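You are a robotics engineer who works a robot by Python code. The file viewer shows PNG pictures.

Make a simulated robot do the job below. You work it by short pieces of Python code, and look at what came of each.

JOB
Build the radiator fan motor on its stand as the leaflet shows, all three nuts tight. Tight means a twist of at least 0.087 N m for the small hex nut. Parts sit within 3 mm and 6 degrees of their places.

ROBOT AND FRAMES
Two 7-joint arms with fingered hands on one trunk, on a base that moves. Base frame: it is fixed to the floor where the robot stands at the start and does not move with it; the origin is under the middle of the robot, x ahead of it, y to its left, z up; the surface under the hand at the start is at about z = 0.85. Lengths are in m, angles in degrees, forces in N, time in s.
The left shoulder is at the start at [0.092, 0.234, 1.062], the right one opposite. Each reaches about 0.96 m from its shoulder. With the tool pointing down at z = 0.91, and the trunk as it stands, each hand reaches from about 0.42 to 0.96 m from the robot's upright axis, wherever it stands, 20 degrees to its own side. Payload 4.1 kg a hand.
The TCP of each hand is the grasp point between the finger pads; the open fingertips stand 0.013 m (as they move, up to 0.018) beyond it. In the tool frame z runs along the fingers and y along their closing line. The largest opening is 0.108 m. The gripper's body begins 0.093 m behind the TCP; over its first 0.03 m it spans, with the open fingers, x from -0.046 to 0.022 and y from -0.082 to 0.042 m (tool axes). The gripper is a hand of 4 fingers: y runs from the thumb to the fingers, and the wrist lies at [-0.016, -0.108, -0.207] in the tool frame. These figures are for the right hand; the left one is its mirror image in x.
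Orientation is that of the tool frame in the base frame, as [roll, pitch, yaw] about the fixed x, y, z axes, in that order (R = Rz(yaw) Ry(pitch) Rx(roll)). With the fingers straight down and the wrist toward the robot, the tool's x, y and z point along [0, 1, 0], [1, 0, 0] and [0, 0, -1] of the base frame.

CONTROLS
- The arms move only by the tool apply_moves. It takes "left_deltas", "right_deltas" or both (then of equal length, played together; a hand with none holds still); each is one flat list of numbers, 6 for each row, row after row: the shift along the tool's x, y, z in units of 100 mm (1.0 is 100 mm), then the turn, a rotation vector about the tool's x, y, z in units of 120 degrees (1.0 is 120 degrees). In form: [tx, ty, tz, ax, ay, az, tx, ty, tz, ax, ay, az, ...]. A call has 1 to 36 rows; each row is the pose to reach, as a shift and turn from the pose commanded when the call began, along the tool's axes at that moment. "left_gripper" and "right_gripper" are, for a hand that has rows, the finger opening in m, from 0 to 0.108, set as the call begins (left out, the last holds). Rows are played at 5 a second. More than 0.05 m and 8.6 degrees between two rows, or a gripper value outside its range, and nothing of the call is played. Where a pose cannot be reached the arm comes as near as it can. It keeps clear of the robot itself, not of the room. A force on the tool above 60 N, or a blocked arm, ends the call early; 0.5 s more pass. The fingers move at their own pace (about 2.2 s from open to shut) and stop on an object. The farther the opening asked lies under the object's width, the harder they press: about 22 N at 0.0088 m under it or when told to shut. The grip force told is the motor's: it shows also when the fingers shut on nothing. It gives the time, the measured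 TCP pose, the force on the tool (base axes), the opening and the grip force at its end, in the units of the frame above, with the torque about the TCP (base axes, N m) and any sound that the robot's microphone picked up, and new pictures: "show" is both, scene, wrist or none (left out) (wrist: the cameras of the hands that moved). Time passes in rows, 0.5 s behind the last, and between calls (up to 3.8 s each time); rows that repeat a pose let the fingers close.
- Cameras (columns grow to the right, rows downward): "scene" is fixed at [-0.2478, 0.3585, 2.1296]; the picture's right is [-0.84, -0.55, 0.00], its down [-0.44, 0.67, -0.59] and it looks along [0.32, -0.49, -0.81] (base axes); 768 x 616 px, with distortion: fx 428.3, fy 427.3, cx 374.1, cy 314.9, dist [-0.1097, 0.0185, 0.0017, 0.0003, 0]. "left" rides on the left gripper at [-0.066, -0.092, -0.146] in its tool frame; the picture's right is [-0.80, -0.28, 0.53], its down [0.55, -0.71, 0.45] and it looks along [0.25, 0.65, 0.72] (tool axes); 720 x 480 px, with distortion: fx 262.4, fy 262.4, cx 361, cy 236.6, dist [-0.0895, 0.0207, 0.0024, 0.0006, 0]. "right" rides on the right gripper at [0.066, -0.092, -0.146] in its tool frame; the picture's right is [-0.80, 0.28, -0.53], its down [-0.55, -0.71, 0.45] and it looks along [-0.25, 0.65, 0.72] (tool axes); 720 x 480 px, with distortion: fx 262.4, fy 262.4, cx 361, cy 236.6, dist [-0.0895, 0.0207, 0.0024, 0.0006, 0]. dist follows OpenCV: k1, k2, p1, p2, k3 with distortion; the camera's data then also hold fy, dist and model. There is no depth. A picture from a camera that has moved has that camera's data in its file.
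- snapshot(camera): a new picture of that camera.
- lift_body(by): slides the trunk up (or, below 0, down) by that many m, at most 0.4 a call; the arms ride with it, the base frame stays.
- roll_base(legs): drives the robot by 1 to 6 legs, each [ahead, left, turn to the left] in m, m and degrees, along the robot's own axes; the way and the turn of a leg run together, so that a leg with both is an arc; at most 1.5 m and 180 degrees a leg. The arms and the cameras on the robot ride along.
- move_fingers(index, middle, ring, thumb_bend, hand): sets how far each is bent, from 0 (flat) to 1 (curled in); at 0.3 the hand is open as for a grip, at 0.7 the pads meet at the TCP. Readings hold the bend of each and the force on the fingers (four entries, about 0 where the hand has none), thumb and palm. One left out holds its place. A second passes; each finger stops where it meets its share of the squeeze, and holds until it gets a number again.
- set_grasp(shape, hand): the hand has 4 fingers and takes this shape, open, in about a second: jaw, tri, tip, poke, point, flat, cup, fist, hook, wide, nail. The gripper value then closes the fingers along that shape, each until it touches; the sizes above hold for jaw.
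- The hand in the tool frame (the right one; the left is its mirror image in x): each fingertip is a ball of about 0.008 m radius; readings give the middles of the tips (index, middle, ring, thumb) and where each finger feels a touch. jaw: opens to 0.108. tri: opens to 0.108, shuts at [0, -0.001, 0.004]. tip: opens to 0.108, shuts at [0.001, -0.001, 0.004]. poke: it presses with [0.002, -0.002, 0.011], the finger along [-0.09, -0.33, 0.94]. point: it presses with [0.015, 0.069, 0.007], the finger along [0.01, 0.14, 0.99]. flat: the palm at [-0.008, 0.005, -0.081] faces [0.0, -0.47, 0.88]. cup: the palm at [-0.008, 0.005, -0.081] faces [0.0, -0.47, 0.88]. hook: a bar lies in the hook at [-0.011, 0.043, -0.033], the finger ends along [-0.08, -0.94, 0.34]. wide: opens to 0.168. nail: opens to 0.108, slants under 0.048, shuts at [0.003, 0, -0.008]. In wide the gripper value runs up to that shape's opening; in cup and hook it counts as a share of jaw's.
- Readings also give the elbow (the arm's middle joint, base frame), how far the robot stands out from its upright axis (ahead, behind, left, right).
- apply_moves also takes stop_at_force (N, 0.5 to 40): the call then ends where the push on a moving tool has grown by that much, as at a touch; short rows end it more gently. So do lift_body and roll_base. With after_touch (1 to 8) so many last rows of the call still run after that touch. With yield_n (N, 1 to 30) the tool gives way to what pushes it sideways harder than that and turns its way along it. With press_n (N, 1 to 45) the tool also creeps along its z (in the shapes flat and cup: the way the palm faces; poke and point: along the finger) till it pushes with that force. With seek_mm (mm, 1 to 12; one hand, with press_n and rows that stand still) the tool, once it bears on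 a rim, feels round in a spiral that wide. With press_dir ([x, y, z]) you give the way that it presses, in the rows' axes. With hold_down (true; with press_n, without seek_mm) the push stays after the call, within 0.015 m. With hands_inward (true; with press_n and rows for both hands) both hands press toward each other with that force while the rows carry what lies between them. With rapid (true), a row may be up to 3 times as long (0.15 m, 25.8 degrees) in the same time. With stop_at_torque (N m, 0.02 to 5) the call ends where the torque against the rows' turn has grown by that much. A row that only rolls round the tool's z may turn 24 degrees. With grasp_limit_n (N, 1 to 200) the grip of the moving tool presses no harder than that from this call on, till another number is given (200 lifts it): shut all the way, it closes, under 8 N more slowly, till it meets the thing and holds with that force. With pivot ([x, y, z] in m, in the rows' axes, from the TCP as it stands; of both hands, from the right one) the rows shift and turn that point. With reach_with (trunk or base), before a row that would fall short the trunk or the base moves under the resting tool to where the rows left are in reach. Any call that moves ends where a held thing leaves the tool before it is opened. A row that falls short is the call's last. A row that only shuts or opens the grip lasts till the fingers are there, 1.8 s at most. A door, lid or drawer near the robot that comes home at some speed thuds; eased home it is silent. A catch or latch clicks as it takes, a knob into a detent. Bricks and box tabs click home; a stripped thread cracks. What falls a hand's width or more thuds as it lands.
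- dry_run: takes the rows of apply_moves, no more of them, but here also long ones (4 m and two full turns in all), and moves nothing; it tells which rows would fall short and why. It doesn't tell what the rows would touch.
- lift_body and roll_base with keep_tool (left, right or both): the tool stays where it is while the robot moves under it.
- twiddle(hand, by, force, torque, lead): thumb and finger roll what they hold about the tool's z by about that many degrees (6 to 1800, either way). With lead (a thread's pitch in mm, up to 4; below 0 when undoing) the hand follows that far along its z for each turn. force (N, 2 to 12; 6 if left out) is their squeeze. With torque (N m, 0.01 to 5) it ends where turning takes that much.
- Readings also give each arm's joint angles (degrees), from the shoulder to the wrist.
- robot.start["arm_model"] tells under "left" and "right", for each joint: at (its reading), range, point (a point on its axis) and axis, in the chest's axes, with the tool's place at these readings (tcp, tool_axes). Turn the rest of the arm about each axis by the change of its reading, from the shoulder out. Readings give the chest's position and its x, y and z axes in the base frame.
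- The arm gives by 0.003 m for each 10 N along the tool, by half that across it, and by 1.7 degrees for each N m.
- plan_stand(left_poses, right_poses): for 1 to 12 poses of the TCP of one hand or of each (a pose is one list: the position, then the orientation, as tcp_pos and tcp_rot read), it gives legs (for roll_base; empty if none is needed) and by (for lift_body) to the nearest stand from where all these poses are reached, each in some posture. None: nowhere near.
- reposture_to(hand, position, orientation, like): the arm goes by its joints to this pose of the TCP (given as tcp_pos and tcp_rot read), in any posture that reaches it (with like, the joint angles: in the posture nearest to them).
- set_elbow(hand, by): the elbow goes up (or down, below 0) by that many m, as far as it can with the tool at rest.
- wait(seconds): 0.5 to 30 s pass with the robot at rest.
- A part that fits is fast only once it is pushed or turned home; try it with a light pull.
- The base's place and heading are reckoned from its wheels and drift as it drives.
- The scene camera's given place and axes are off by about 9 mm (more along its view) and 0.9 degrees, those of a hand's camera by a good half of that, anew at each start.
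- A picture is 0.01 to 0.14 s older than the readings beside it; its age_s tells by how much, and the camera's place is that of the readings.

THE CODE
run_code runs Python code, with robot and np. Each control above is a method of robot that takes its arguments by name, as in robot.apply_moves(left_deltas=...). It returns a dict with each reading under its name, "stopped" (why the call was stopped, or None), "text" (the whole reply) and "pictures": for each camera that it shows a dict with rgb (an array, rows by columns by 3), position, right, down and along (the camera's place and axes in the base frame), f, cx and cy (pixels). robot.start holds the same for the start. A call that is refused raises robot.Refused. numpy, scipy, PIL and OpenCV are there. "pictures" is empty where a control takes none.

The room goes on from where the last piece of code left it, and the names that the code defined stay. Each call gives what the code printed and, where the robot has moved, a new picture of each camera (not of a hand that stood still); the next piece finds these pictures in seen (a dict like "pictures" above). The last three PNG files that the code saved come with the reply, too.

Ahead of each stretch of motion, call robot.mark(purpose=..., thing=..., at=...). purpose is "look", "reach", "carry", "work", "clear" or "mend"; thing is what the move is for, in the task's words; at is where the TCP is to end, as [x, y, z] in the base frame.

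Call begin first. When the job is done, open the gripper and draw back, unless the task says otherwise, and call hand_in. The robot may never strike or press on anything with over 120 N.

Request:
begin()

```text
The code runs in /workdir/runs/start0.
time_s: 0.0
left_tcp_pos: [0.6162, 0.2726, 1.1575]
left_tcp_rot: [-179.9, -0.1, 90.0]
left_force: [-0.2, -0.7, -0.5]
left_wrist_torque: [0.03, 0.01, -0.01]
left_opening: 0.1077
left_gripper_force: 0.1
left_shape: jaw
left_bend: [0.3, 0.3, 0.3, 0.3]
left_finger forces: [0.0, 0.0, 0.0, 0.0, 0.1, 0.0]
left_fingertips: [[-0.0096, 0.0611, 0.0037], [0.01, 0.0619, 0.0044], [0.0283, 0.0621, 0.0004], [0.0074, -0.0612, 0.0017]]
left_joint angles: [82.8, 65.7, -31.6, 110.9, 78.8, -108.1, 56.5]
left_elbow: [0.3574, 0.4999, 1.1374]
right_tcp_pos: [0.6415, -0.2553, 1.1069]
right_tcp_rot: [-179.9, 0.0, 90.0]
right_force: [0.0, -0.2, 0.4]
right_wrist_torque: [0.0, -0.01, 0.03]
right_opening: 0.1079
right_gripper_force: 0.1
right_shape: jaw
right_bend: [0.3, 0.3, 0.3, 0.3]
right_finger forces: [0.0, 0.1, 0.1, 0.1, 0.0, 0.0]
right_fingertips: [[0.0092, 0.0611, 0.0047], [-0.0107, 0.0617, 0.004], [-0.0283, 0.0621, 0.0001], [-0.0071, -0.0614, 0.0025]]
right_joint angles: [85.8, 67.5, -41.0, 89.7, -104.0, 96.1, -142.3]
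right_elbow: [0.3552, -0.502, 1.1484]
trunk travel left (down, up): [-0.55, 0.39]
robot x, y, heading: [-0.0012, -0.0002, -0.1]
stands out: [0.723, 0.289, 0.581, 0.581]
chest position: [0.0051, 0.0003, 1.0434]
chest axes: [[1.0, 0.0, -0.0043], [0.0, 1.0, 0.0], [0.0043, 0.0, 1.0]]
at 0 s; pictures: scene, right, left
```

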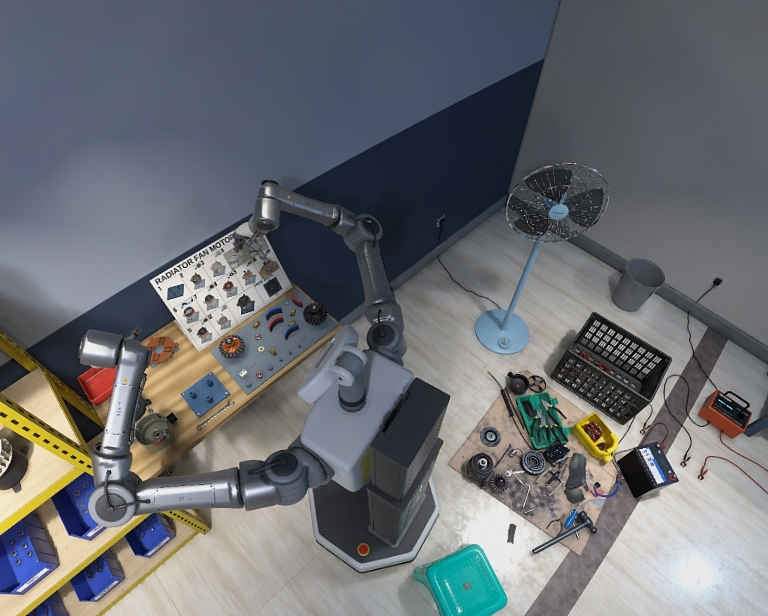

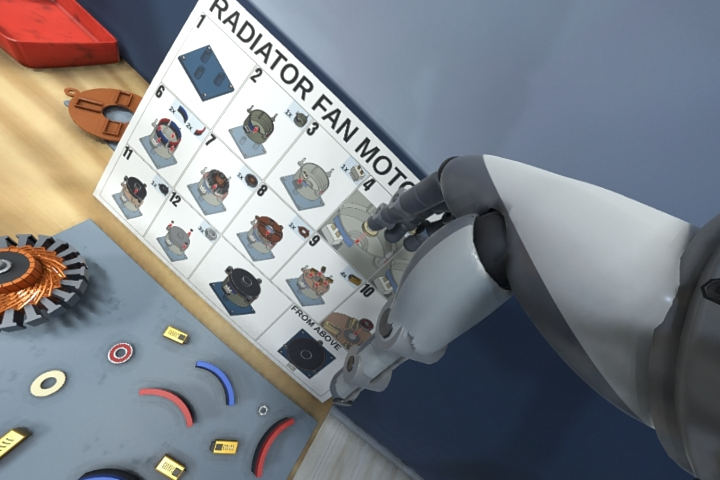

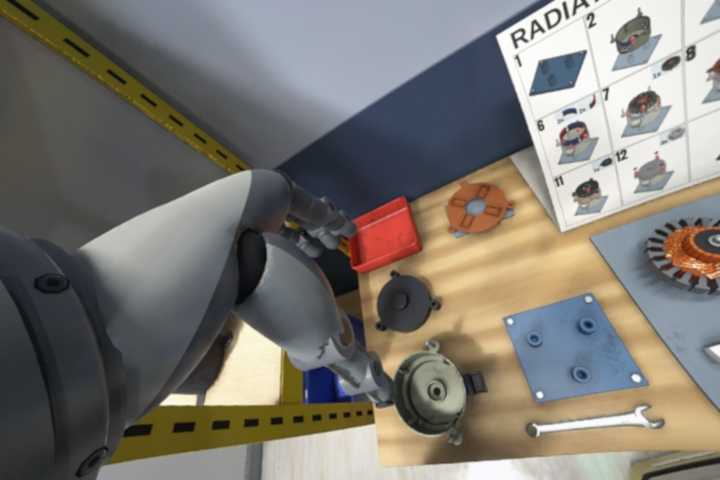

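```python
import numpy as np, cv2, os
from PIL import Image
print(robot.start.keys())
P=robot.start['pictures']
for k,v in P.items():
    print(k,{a:(b if a!='rgb' else b.shape) for a,b in v.items()})
print(robot.start['arm_model'])
def crop(rgb,x0,y0,x1,y1,s,name):
    im=cv2.resize(rgb[y0:y1,x0:x1],None,fx=s,fy=s,interpolation=cv2.INTER_CUBIC)
    Image.fromarray(im).save(name)
    return im
crop(P['scene']['rgb'],70,200,360,480,4,'a.png')
crop(P['right']['rgb'],80,0,440,410,3,'b.png')
print(os.getcwd())
```

```text
dict_keys(['stopped', 'text', 'time_s', 'left_tcp_pos', 'left_tcp_rot', 'left_force', 'left_wrist_torque', 'left_opening', 'left_gripper_force', 'left_shape', 'left_bend', 'left_finger forces', 'left_fingertips', 'left_joint angles', 'left_elbow', 'right_tcp_pos', 'right_tcp_rot', 'right_force', 'right_wrist_torque', 'right_opening', 'right_gripper_force', 'right_shape', 'right_bend', 'right_finger forces', 'right_fingertips', 'right_joint angles', 'right_elbow', 'trunk travel left (down, up)', 'robot x, y, heading', 'stands out', 'chest position', 'chest axes', 'pictures', 'arm_model'])
scene {'position': array([-0.2478,  0.3585,  2.1296]), 'right': array([-0.8357, -0.5491,  0.    ]), 'down': array([-0.4432,  0.6745, -0.5905]), 'along': array([ 0.3243, -0.4935, -0.807 ]), 'f': 428.3, 'cx': 374.1, 'cy': 314.9, 'fy': 427.3, 'dist': array([-0.1097,  0.0185,  0.0017,  0.0003,  0.    ]), 'model': 'radial', 'age_s': 0.046, 'rgb': (616, 768, 3)}
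right {'position': array([ 0.5492, -0.1914,  1.2535]), 'right': array([ 0.2849, -0.7969,  0.5327]), 'down': array([-0.706 , -0.5504, -0.4458]), 'along': array([ 0.6484, -0.249 , -0.7194]), 'f': 262.4, 'cx': 361.0, 'cy': 236.6, 'fy': 262.4, 'dist': array([-0.0895,  0.0207,  0.0024,  0.0006,  0.    ]), 'model': 'radial', 'age_s': 0.055, 'rgb': (480, 720, 3)}
left {'position': array([0.5229, 0.2085, 1.3024]), 'right': array([-0.2837, -0.7978, -0.532 ]), 'down': array([-0.7066,  0.549 , -0.4465]), 'along': array([ 0.6483,  0.2492, -0.7194]), 'f': 262.4, 'cx': 361.0, 'cy': 236.6, 'fy': 262.4, 'dist': array([-0.0895,  0.0207,  0.0024,  0.0006,  0.    ]), 'model': 'radial', 'age_s': 0.025, 'rgb': (480, 720, 3)}
{'left': {'at': [82.8, 65.75, -31.62, 110.86, 78.76, -108.06, 56.54], 'range': [[-66.0, 170.0], [-23.0, 147.0], [-147.0, 147.0], [2.0, 144.0], [-164.0, 164.0], [-115.0, 115.0], [-172.0, 172.0]], 'point': [[0.0655, 0.1657, 0.0006], [0.087, 0.2337, 0.0188], [0.1624, 0.3188, 0.0355], [0.3538, 0.4994, 0.0952], [0.4027, 0.4311, 0.1665], [0.4971, 0.289, 0.3263], [0.5305, 0.289, 0.2827]], 'axis': [[0.0013, -0.9554, -0.2955], [0.1213, -0.2931, 0.9484], [-0.656, -0.7407, -0.1451], [0.5707, -0.3611, -0.7375], [-0.2279, 0.7932, -0.5647], [-0.6625, -0.5514, -0.507], [-0.6077, -0.0001, 0.7942]], 'slides': [False, False, False, False, False, False, False], 'tcp': [0.6068, 0.2728, 0.1202], 'tool_axes': [[-0.0001, 1.0, 0.0], [1.0, 0.0001, 0.0074], [0.0074, 0.0, -1.0]]}, 'right': {'at': [85.76, 67.46, -41.02, 89.67, -103.98, 96.09, -142.34], 'range': [[-66.0, 170.0], [-23.0, 147.0], [-147.0, 147.0], [2.0, 144.0], [-164.0, 164.0], [-115.0, 115.0], [-172.0, 172.0]], 'point': [[0.0655, -0.1656, 0.0006], [0.0871, -0.2333, 0.0199], [0.1603, -0.3192, 0.0412], [0.3484, -0.5006, 0.1084], [0.4276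, -0.4601, 0.1736], [0.5218, -0.2721, 0.2757], [0.5552, -0.2721, 0.232]], 'axis': [[-0.0013, -0.9553, 0.2956], [-0.0698, -0.2948, -0.953], [0.6366, -0.7487, 0.1849], [-0.5336, -0.2546, 0.8065], [0.5604, 0.6078, 0.5626], [-0.4857, 0.7914, -0.3712], [0.6076, 0.0004, -0.7942]], 'slides': [False, False, False, False, False, False, False], 'tcp': [0.6315, -0.2558, 0.0695], 'tool_axes': [[-0.0006, 1.0, 0.0], [1.0, 0.0006, 0.0073], [0.0073, 0.0001, -1.0]]}}
/workdir/runs/start0
at 0 s; pictures: a.png, b.png
```

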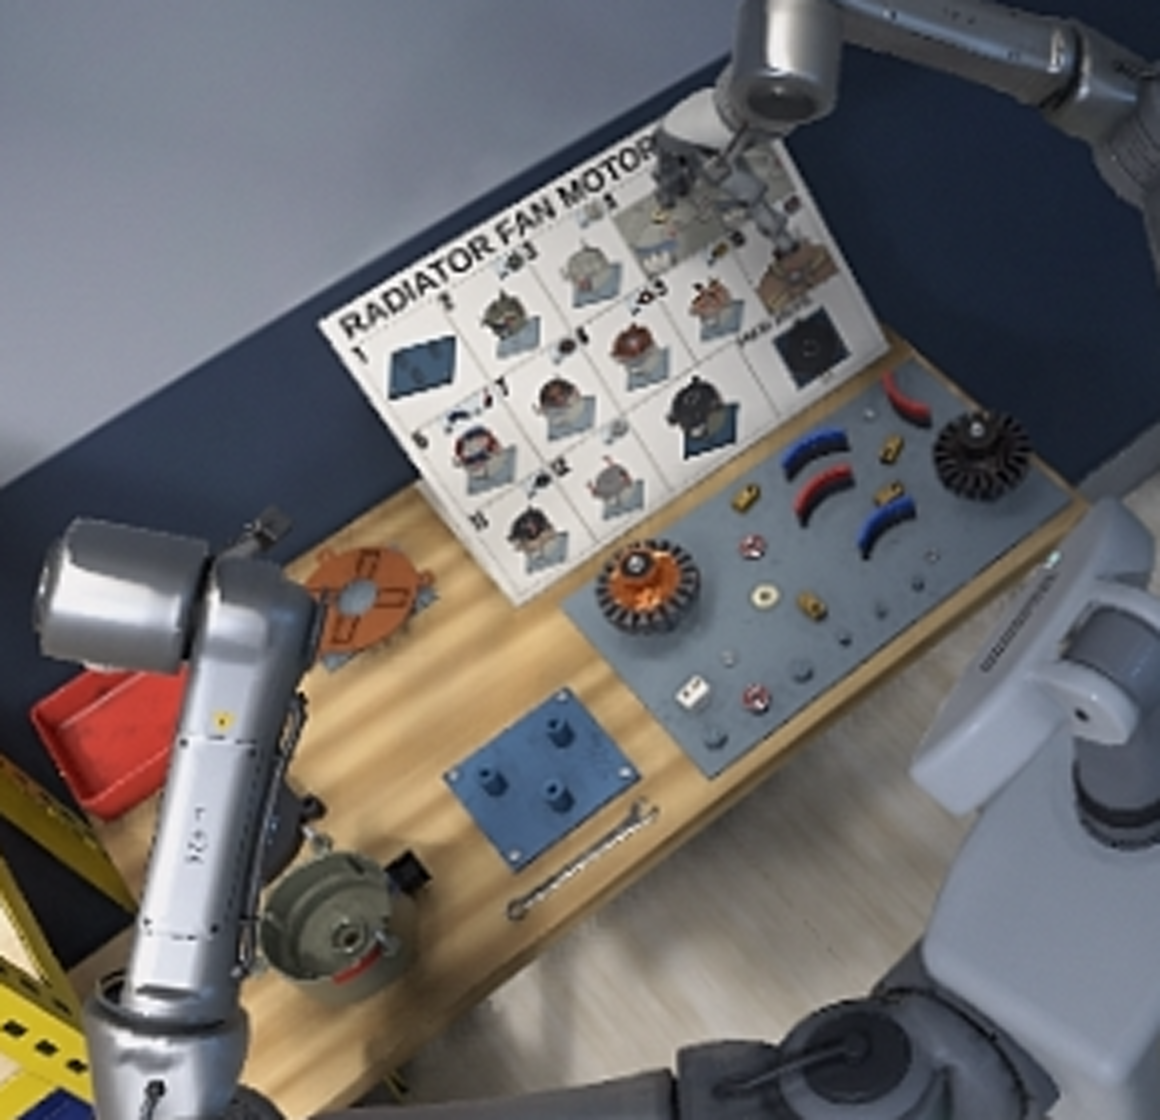

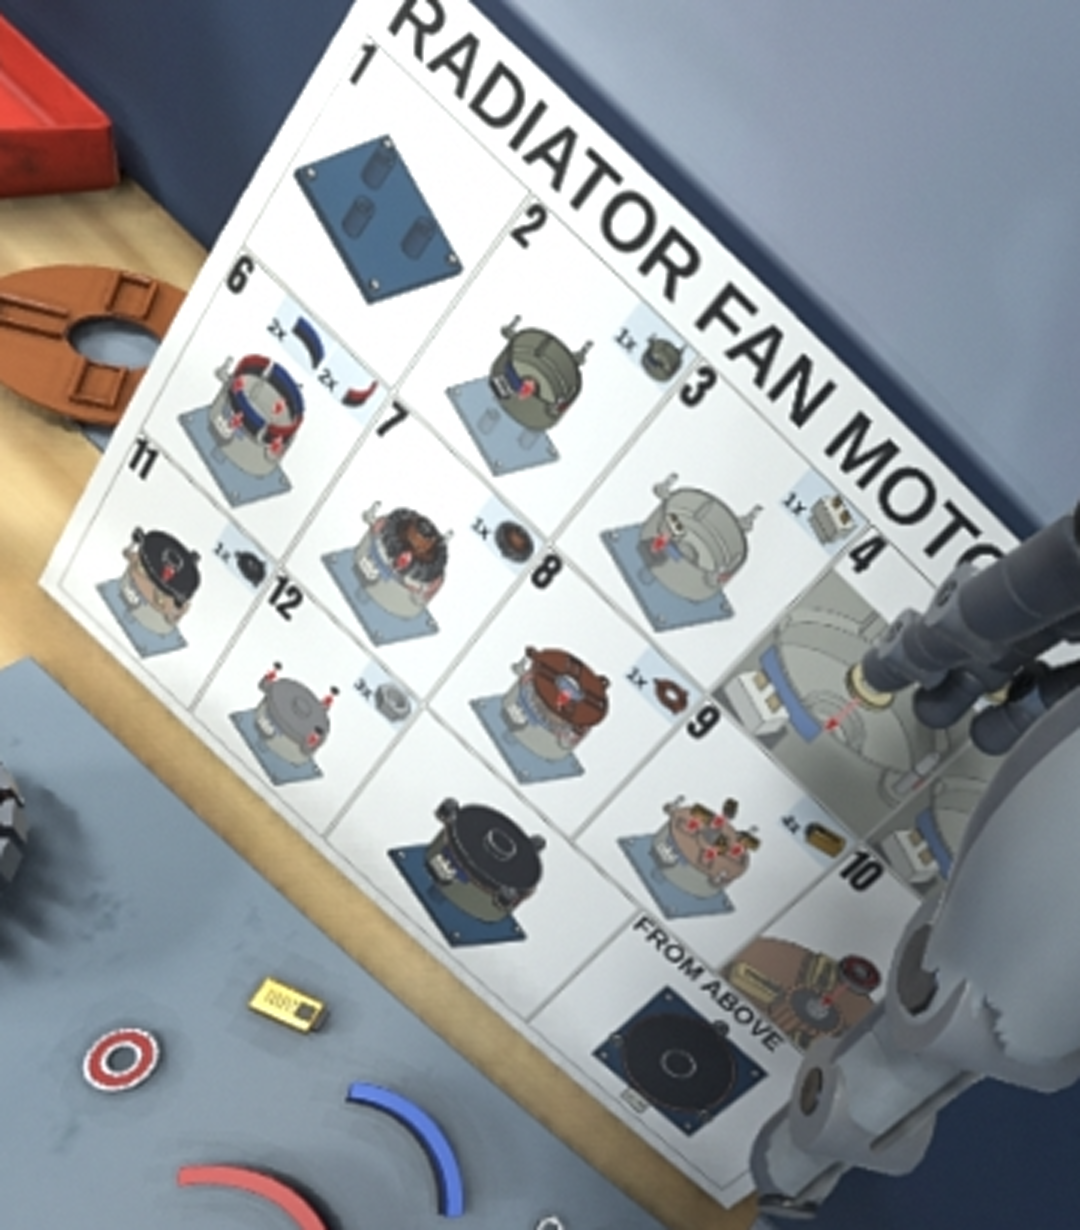

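```python
from scipy.spatial.transform import Rotation as Rot
from scipy.optimize import least_squares
def Rof(rpy): return Rot.from_euler('xyz',rpy,degrees=True).as_matrix()
def Kof(c): return np.array([[c['f'],0,c['cx']],[0,c.get('fy',c['f']),c['cy']],[0,0,1.]])
def Rc(c):
    M=np.stack([c['right'],c['down'],c['along']],1).astype(float)
    u,s,vt=np.linalg.svd(M); return u@vt
def proj(c,X):
    X=np.asarray(X,float); sh=X.shape[:-1]
    Y=(X.reshape(-1,3)-c['position'])@Rc(c)
    z=Y[:,2]; x=Y[:,0]/z; y=Y[:,1]/z
    k1,k2,p1,p2,k3=c['dist']; r2=x*x+y*y
    g=1+k1*r2+k2*r2*r2+k3*r2**3
    xd=x*g+2*p1*x*y+p2*(r2+2*x*x); yd=y*g+p1*(r2+2*y*y)+2*p2*x*y
    u=np.stack([c['f']*xd+c['cx'],c.get('fy',c['f'])*yd+c['cy']],1)
    u[z<=0]=-1e4
    return u.reshape(sh+(2,))
def ray(c,uv):
    uv=np.asarray(uv,float).reshape(-1,1,2)
    n=cv2.undistortPointsIter(uv,Kof(c),np.array(c['dist'],float),None,None,(cv2.TERM_CRITERIA_COUNT|cv2.TERM_CRITERIA_EPS,100,1e-10)).reshape(-1,2)
    d=np.c_[n,np.ones(len(n))]@Rc(c).T
    return d/np.linalg.norm(d,axis=1,keepdims=True)
def onz(c,uv,z):
    d=ray(c,uv); t=(z-c['position'][2])/d[:,2]
    return np.squeeze(c['position']+d*t[:,None])
def tri(obs):
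    A=np.zeros((3,3));b=np.zeros(3)
    for c,uv in obs:
        d=ray(c,uv)[0];M=np.eye(3)-np.outer(d,d);A+=M;b+=M@c['position']
    X=np.linalg.solve(A,b)
    return X,[np.round(proj(c,X)-np.array(uv),1) for c,uv in obs]
def snap(cam,n=1):
    ims=[]
    for i in range(n):
        r=robot.snapshot(camera=cam); c=r['pictures'][cam]; ims.append(c['rgb'].astype(np.float32))
    c=dict(c); c['rgb']=np.clip(np.mean(ims,0),0,255).astype(np.uint8); return c
def ortho(c,z,x0,x1,y0,y1,res=0.0005,grid=None,name=None):
    xs=np.arange(x1,x0,-res); ys=np.arange(y1,y0,-res)
    G=np.stack(list(np.meshgrid(xs,ys,indexing='ij'))+[np.full((len(xs),len(ys)),z)],-1)
    u=proj(c,G).astype(np.float32)
    im=cv2.remap(c['rgb'],u[...,0],u[...,1],cv2.INTER_CUBIC)
    if grid:
        for x in np.arange(np.ceil(x0/grid)*grid,x1,grid):
            r=int(round((x1-x)/res)); cv2.line(im,(0,r),(12,r),(255,255,0),1); cv2.putText(im,'%.3f'%x,(14,r+4),0,0.4,(255,255,0),1)
            for y in np.arange(np.ceil(y0/grid)*grid,y1,grid):
                q=int(round((y1-y)/res)); cv2.drawMarker(im,(q,r),(0,255,0),cv2.MARKER_CROSS,5,1)
        for y in np.arange(np.ceil(y0/grid)*grid,y1,grid):
            q=int(round((y1-y)/res)); cv2.line(im,(q,0),(q,10),(255,255,0),1); cv2.putText(im,'%.2f'%y,(q-18,22),0,0.4,(255,255,0),1)
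    if name: Image.fromarray(im).save(name)
    return im
r=robot.snapshot(camera='scene'); print(r.keys(), r['text'])
S0=snap('scene',6);R0=snap('right',6);L0=snap('left',6)
ortho(S0,0.85,0.3,0.9,-0.5,0.5,0.0008,0.05,'a.png')
ortho(R0,0.85,0.3,0.9,-0.5,0.5,0.0008,0.05,'b.png')
ortho(L0,0.85,0.3,0.9,-0.5,0.5,0.0008,0.05,'c.png')
```

```text
dict_keys(['stopped', 'text', 'taken', 'pictures']) taken
at 0 s; pictures: a.png, b.png, c.png
```

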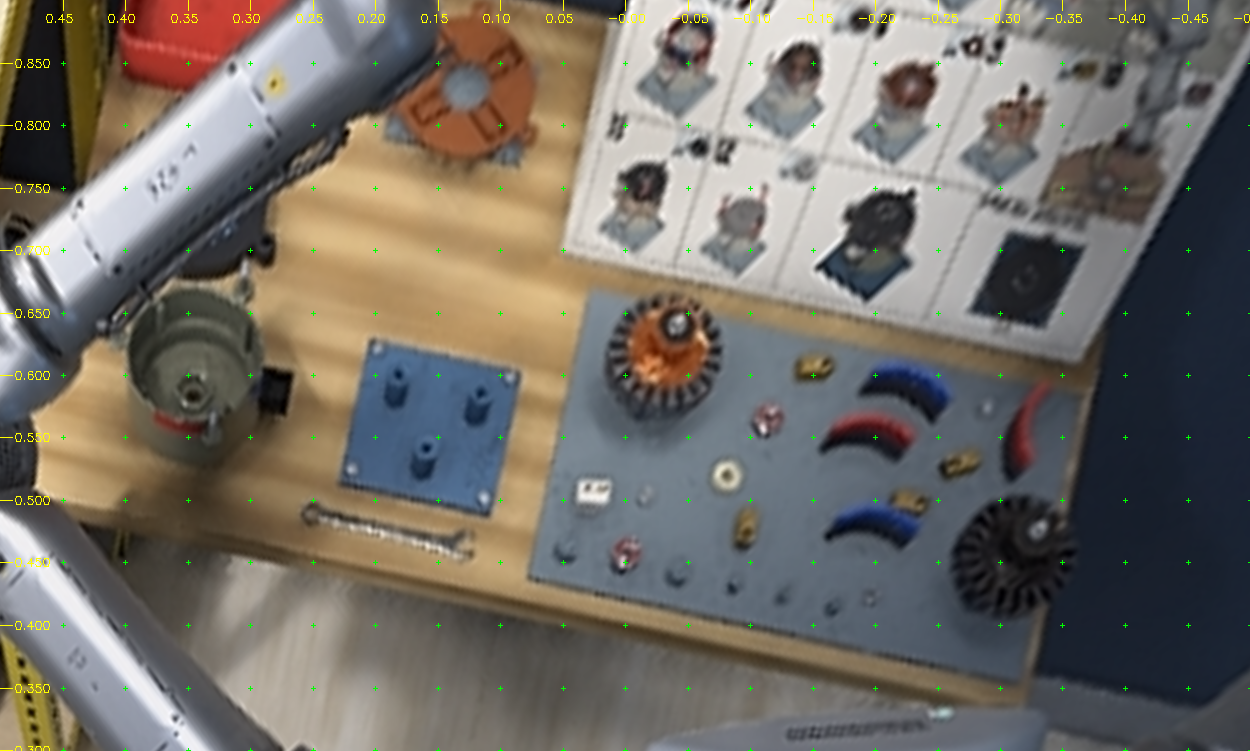

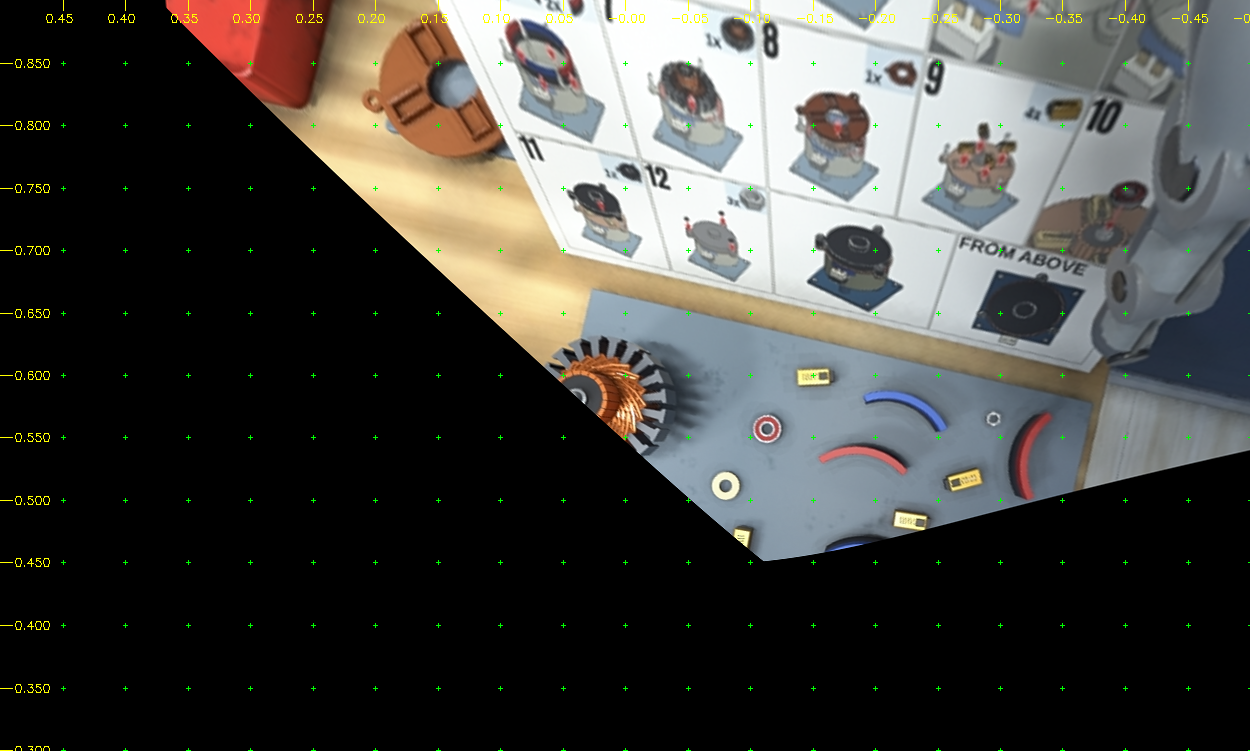

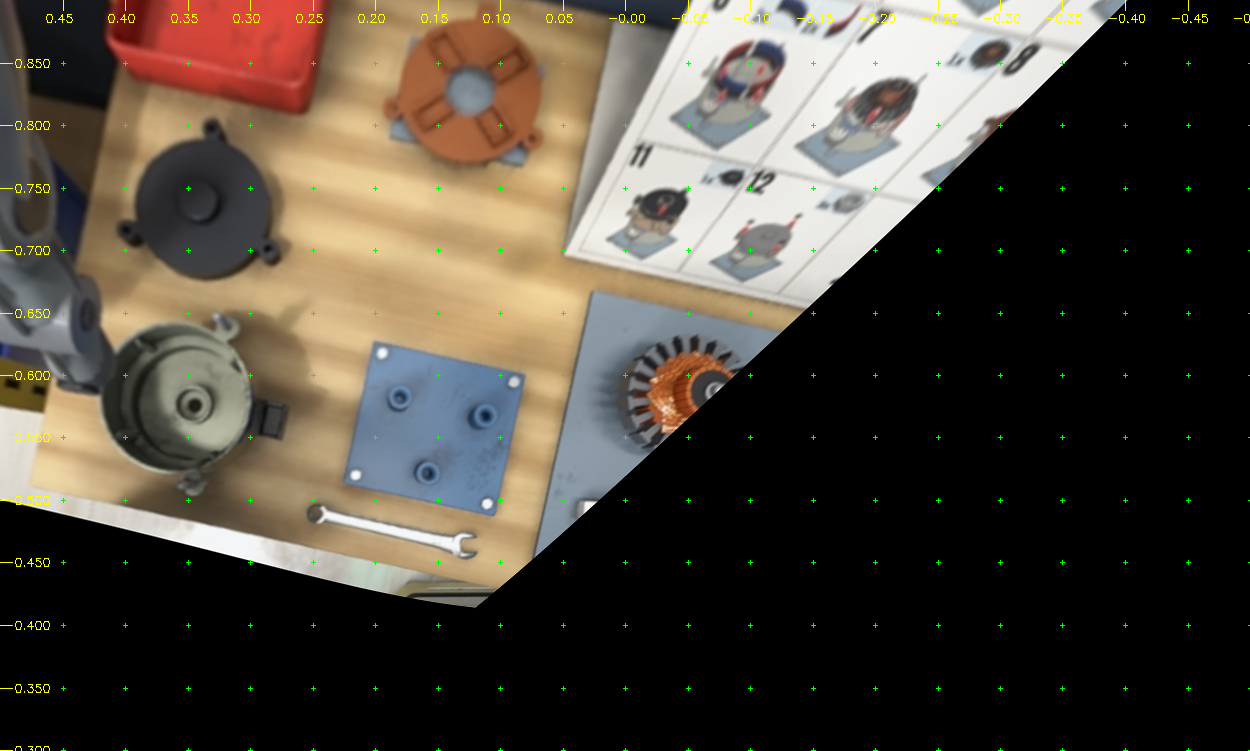

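```python
TL,e=tri([(S0,(149.5,280)),(L0,(497,35))]);print(TL,e)
BL,e=tri([(S0,(199.3,351.3)),(L0,(560,232)),(R0,(93,194))]);print(BL,e)
BR,e=tri([(S0,(292.5,287)),(R0,(322,402))]);print(BR,e)
def planeview(c,O,ex,ey,w,h,res,name=None,u0=0,v0=0):
    us=np.arange(u0,w,res);vs=np.arange(v0,h,res)
    G=O+us[None,:,None]*ex+vs[:,None,None]*ey
    u=proj(c,G).astype(np.float32)
    im=cv2.remap(c['rgb'],u[...,0],u[...,1],cv2.INTER_LANCZOS4)
    if name: Image.fromarray(im).save(name)
    return im
lex=(BR-BL);LW=np.linalg.norm(lex);lex/=LW
ley=(BL-TL);ley-=lex*(ley@lex);LH=np.linalg.norm(ley);ley/=LH
LO=BL-ley*LH
print(LW,LH,lex,ley)
planeview(R0,LO,lex,ley,LW,LH,0.0003,'a.png')
planeview(L0,LO,lex,ley,LW*0.6,LH,0.0003,'b.png')
```

```text
[0.84322217 0.01723552 1.11290941] [array([0.9, 0.2]), array([-2.3, -0.6])]
[0.69816444 0.05015358 0.84941249] [array([-0.1, -0.1]), array([-0.5, -0.3]), array([-0.6,  0.8])]
[ 0.60252244 -0.36266044  0.85745772] [array([ 0.7, -0.8]), array([-2.5, -1.7])]
0.42382488294470894 0.3025511856220647 [-0.22566395 -0.97402025  0.01898245] [-0.48267846  0.09486061 -0.87064514]
at 0 s; pictures: a.png, b.png
```

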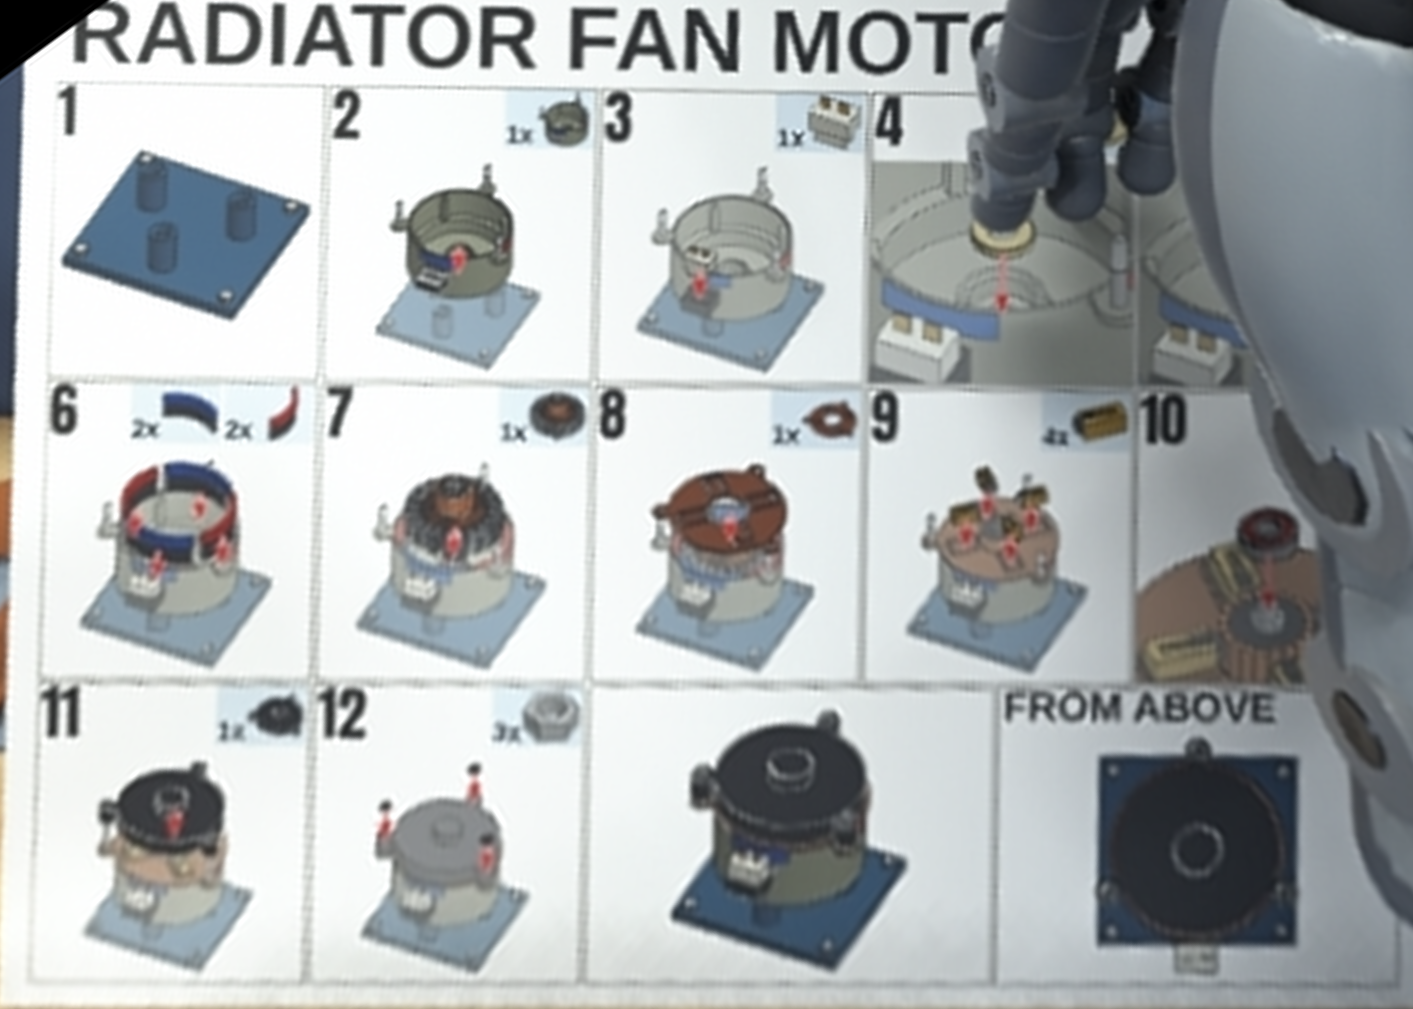

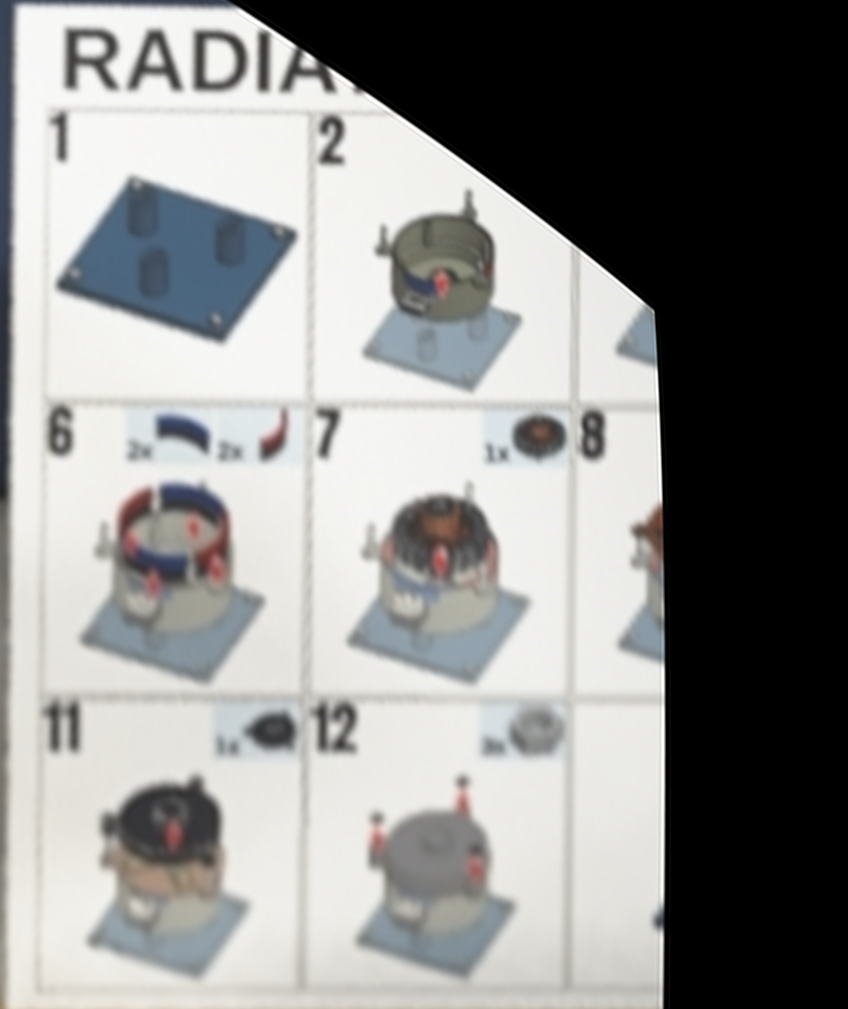

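```python
def zoom(c,x0,y0,x1,y1,s,name=None,pts=None,step=10,gamma=1.0,lines=None):
    rgb=c['rgb'] if isinstance(c,dict) else c
    x0=max(int(x0),0);y0=max(int(y0),0);x1=int(x1);y1=int(y1)
    im=cv2.resize(rgb[y0:y1,x0:x1],None,fx=s,fy=s,interpolation=cv2.INTER_CUBIC)
    if gamma!=1: im=(255*(im/255.)**gamma).astype(np.uint8)
    T=lambda p:(int(round((p[0]-x0+0.5)*s-0.5)),int(round((p[1]-y0+0.5)*s-0.5)))
    for x in range(-(-x0//step)*step,x1,step):
        q=T((x,0))[0];cv2.line(im,(q,0),(q,8),(255,255,0),1);cv2.putText(im,str(x),(q-12,20),0,0.38,(255,255,0),1)
    for y in range(-(-y0//step)*step,y1,step):
        q=T((0,y))[1];cv2.line(im,(0,q),(8,q),(255,255,0),1);cv2.putText(im,str(y),(10,q+4),0,0.38,(255,255,0),1)
    if pts is not None:
        for p in np.reshape(pts,(-1,2)): cv2.circle(im,T(p),1,(0,255,0),-1)
    if lines is not None:
        for L in lines:
            cv2.polylines(im,[np.array([T(p) for p in L],np.int32)],False,(255,0,255),1,cv2.LINE_AA)
    if name: Image.fromarray(im).save(name)
    return im
zoom(L0,370,260,520,460,6,'a.png',gamma=0.8)
zoom(S0,125,360,245,460,9,'b.png',gamma=0.8)
zoom(L0,490,280,680,450,6,'c.png',gamma=0.8)
```

```text
at 0 s; pictures: a.png, b.png, c.png
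```

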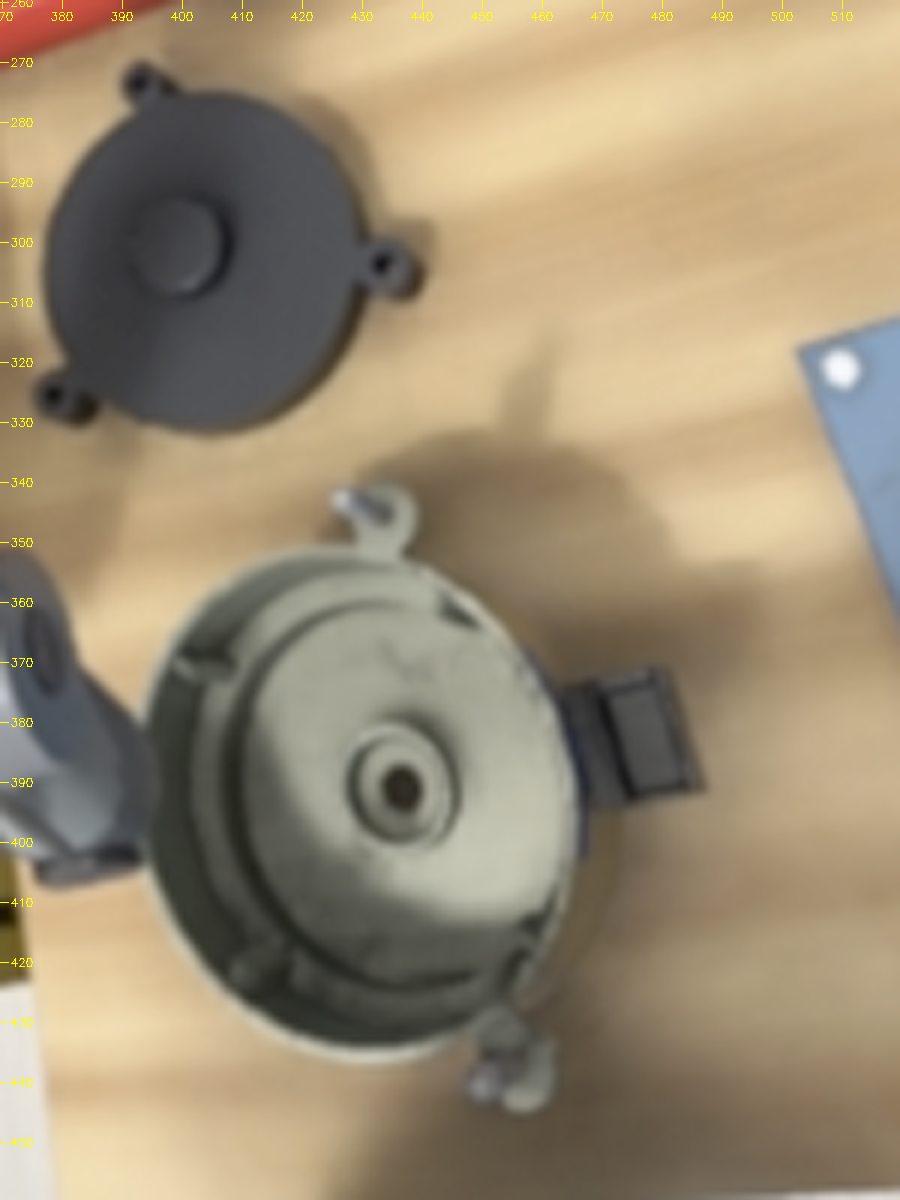

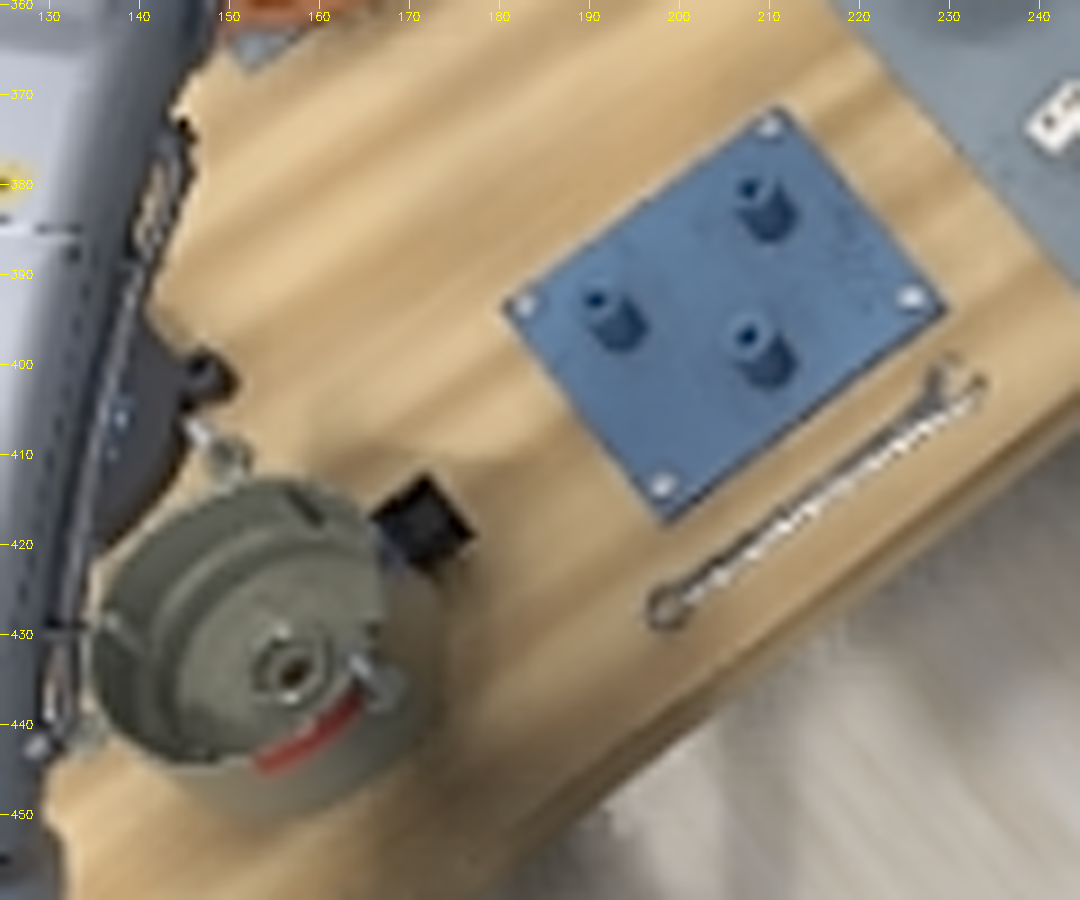

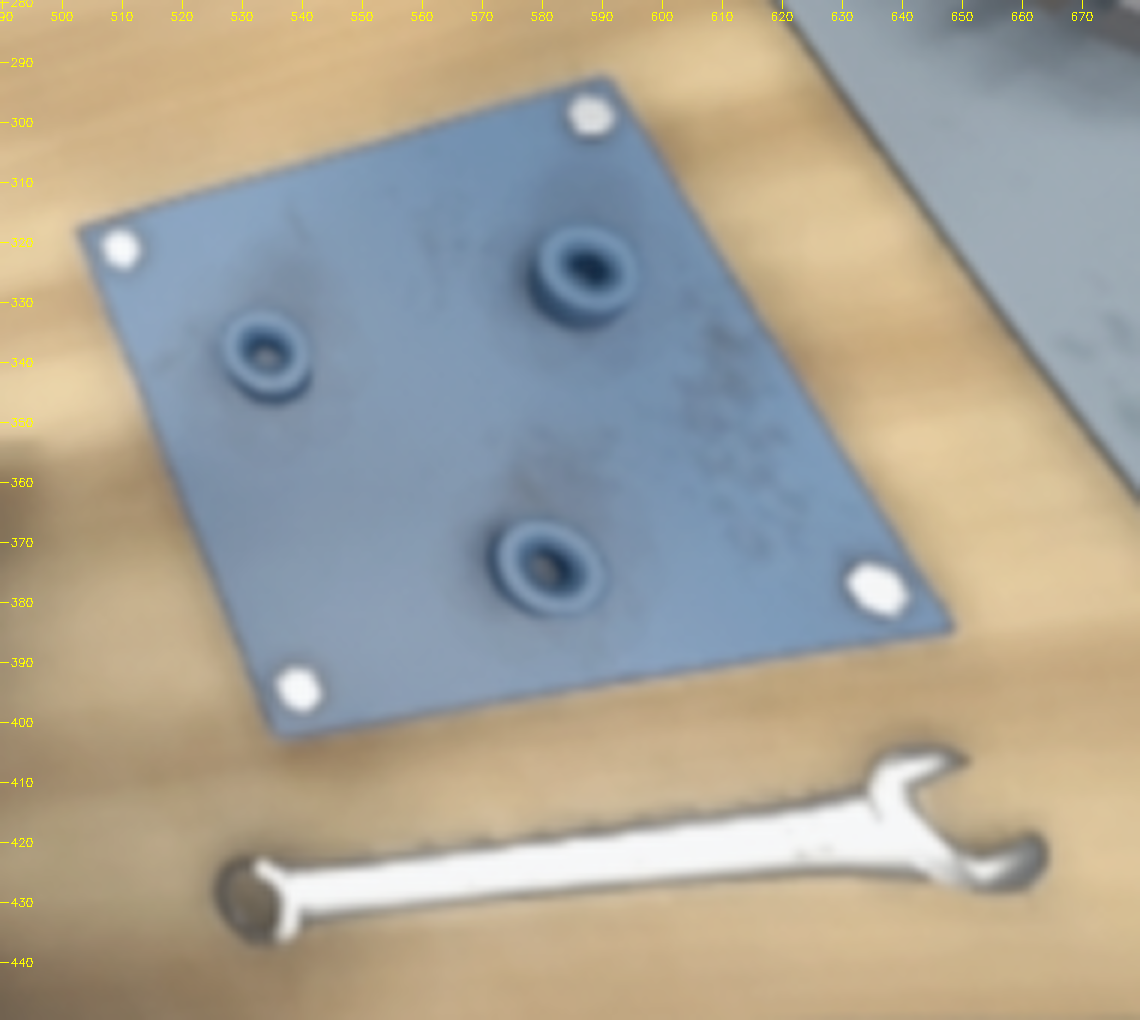

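```python
np.set_printoptions(precision=4,suppress=True,linewidth=160)
F={'scrBL':((509.8,321.0),(183.0,393.4)),'scrBR':((588.2,298.9),(210.2,373.5)),'scrFR':((635.8,377.8),(225.9,392.6)),'scrFL':((539.4,394.5),(198.2,413.5)),
'postBL':((533.8,338.2),(190.7,392.8)),'postBR':((587.5,324.5),(207.7,380.8)),'postF':((581.3,374.0),(207.6,396.8)),
'studA':((426.5,342.8),(146.0,407.0)),'studB':((450,440.5),(164.2,433.0)),'hole':((436.6,391),(157,434.3)),
'earA':((434,345.3),(149.6,410.3)),'earB':((456,438.8),(166.8,436)),'covear':((433.2,303.5),(147,400.3)),
'sock1':((480.5,371),(171.8,412.3)),'sock2':((487,391.3),(177,418.8))}
for k,(a,b) in F.items(): print(k,*tri([(L0,a),(S0,b)]))
def ring(C,r,n=60,a0=0,a1=360):
    a=np.radians(np.linspace(a0,a1,n)); return np.array(C)+np.c_[r*np.cos(a),r*np.sin(a),0*a]
rimL=[(394,380),(398,368),(405,359),(415,352.6),(425,351),(440,355),(450,362),(460,374),(465,386),(465.5,400),(462,416),(445,433.5),(431,436.5),(415,432),(403,422),(395,406)]
for z in (0.90,0.91,0.92):
    X=onz(L0,rimL,z); f=least_squares(lambda p:np.linalg.norm(X[:,:2]-p[:2],axis=1)-p[2],[0.58,0.35,0.05]); print(z,f.x,np.abs(f.fun).max())
rimS=[(134.7,432),(136,426),(141,419),(148,414.3),(156,412.5),(162,414),(166,419),(167.3,426),(152,444.3),(145,444.3),(139,441),(135.5,436)]
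for z in (0.90,0.91,0.92):
    X=onz(S0,rimS,z); f=least_squares(lambda p:np.linalg.norm(X[:,:2]-p[:2],axis=1)-p[2],[0.58,0.35,0.05]); print(z,f.x,np.abs(f.fun).max())
zoom(S0,210,280,350,400,8,'a.png',gamma=0.8)
zoom(R0,0,220,330,480,4,'b.png',gamma=0.8)
zoom(L0,340,160,540,340,6,'c.png',gamma=0.8)
```

```text
scrBL [0.6169 0.1966 0.8559] [array([-1.4,  0.4]), array([ 0.5, -0.4])]
scrBR [0.5929 0.0925 0.859 ] [array([-0.6,  0.5]), array([ 0.2, -0.3])]
scrFR [0.4976 0.1133 0.8572] [array([-0.9,  0.4]), array([ 0.2, -0.3])]
scrFL [0.5206 0.2177 0.8562] [array([-1.6,  0.3]), array([ 0.5, -0.4])]
postBL [0.5783 0.1842 0.8838] [array([-1.4,  0.5]), array([ 0.5, -0.4])]
postBR [0.5642 0.1209 0.8829] [array([-1.3,  0.8]), array([ 0.3, -0.4])]
postF [0.5218 0.1627 0.8829] [array([-1.2,  0.4]), array([ 0.3, -0.3])]
studA [0.6251 0.3066 0.9353] [array([-1.5, -0.3]), array([ 0.7, -0.1])]
studB [0.5143 0.33   0.9324] [array([-1.5, -0.2]), array([ 0.6, -0.2])]
hole [0.5762 0.3441 0.8594] [array([-1.8, -0.3]), array([ 0.9, -0.2])]
earA [0.6246 0.3055 0.9097] [array([-2. , -0.3]), array([ 1. , -0.2])]
earB [0.5136 0.3302 0.9105] [array([-2.4, -0.3]), array([ 1. , -0.3])]
covear [0.6993 0.2859 0.8572] [array([-0.7, -0.1]), array([ 0.4, -0.1])]
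sock1 [0.5713 0.2669 0.893 ] [array([-2.4,  0.1]), array([ 1. , -0.4])]
sock2 [0.5472 0.2724 0.8836] [array([-1.7,  0. ]), array([ 0.7, -0.3])]
0.9 [0.5746 0.3432 0.0536] 0.0012180017845380212
0.91 [0.5733 0.3398 0.0522] 0.0011877340043335571
0.92 [0.5721 0.3365 0.0509] 0.0011574655579729767
0.9 [0.5822 0.3442 0.0516] 0.0019875651711615677
0.91 [0.5755 0.3443 0.0512] 0.0019714009455661166
0.92 [0.5687 0.3444 0.0507] 0.001955236773848998
at 0 s; pictures: a.png, b.png, c.png
```

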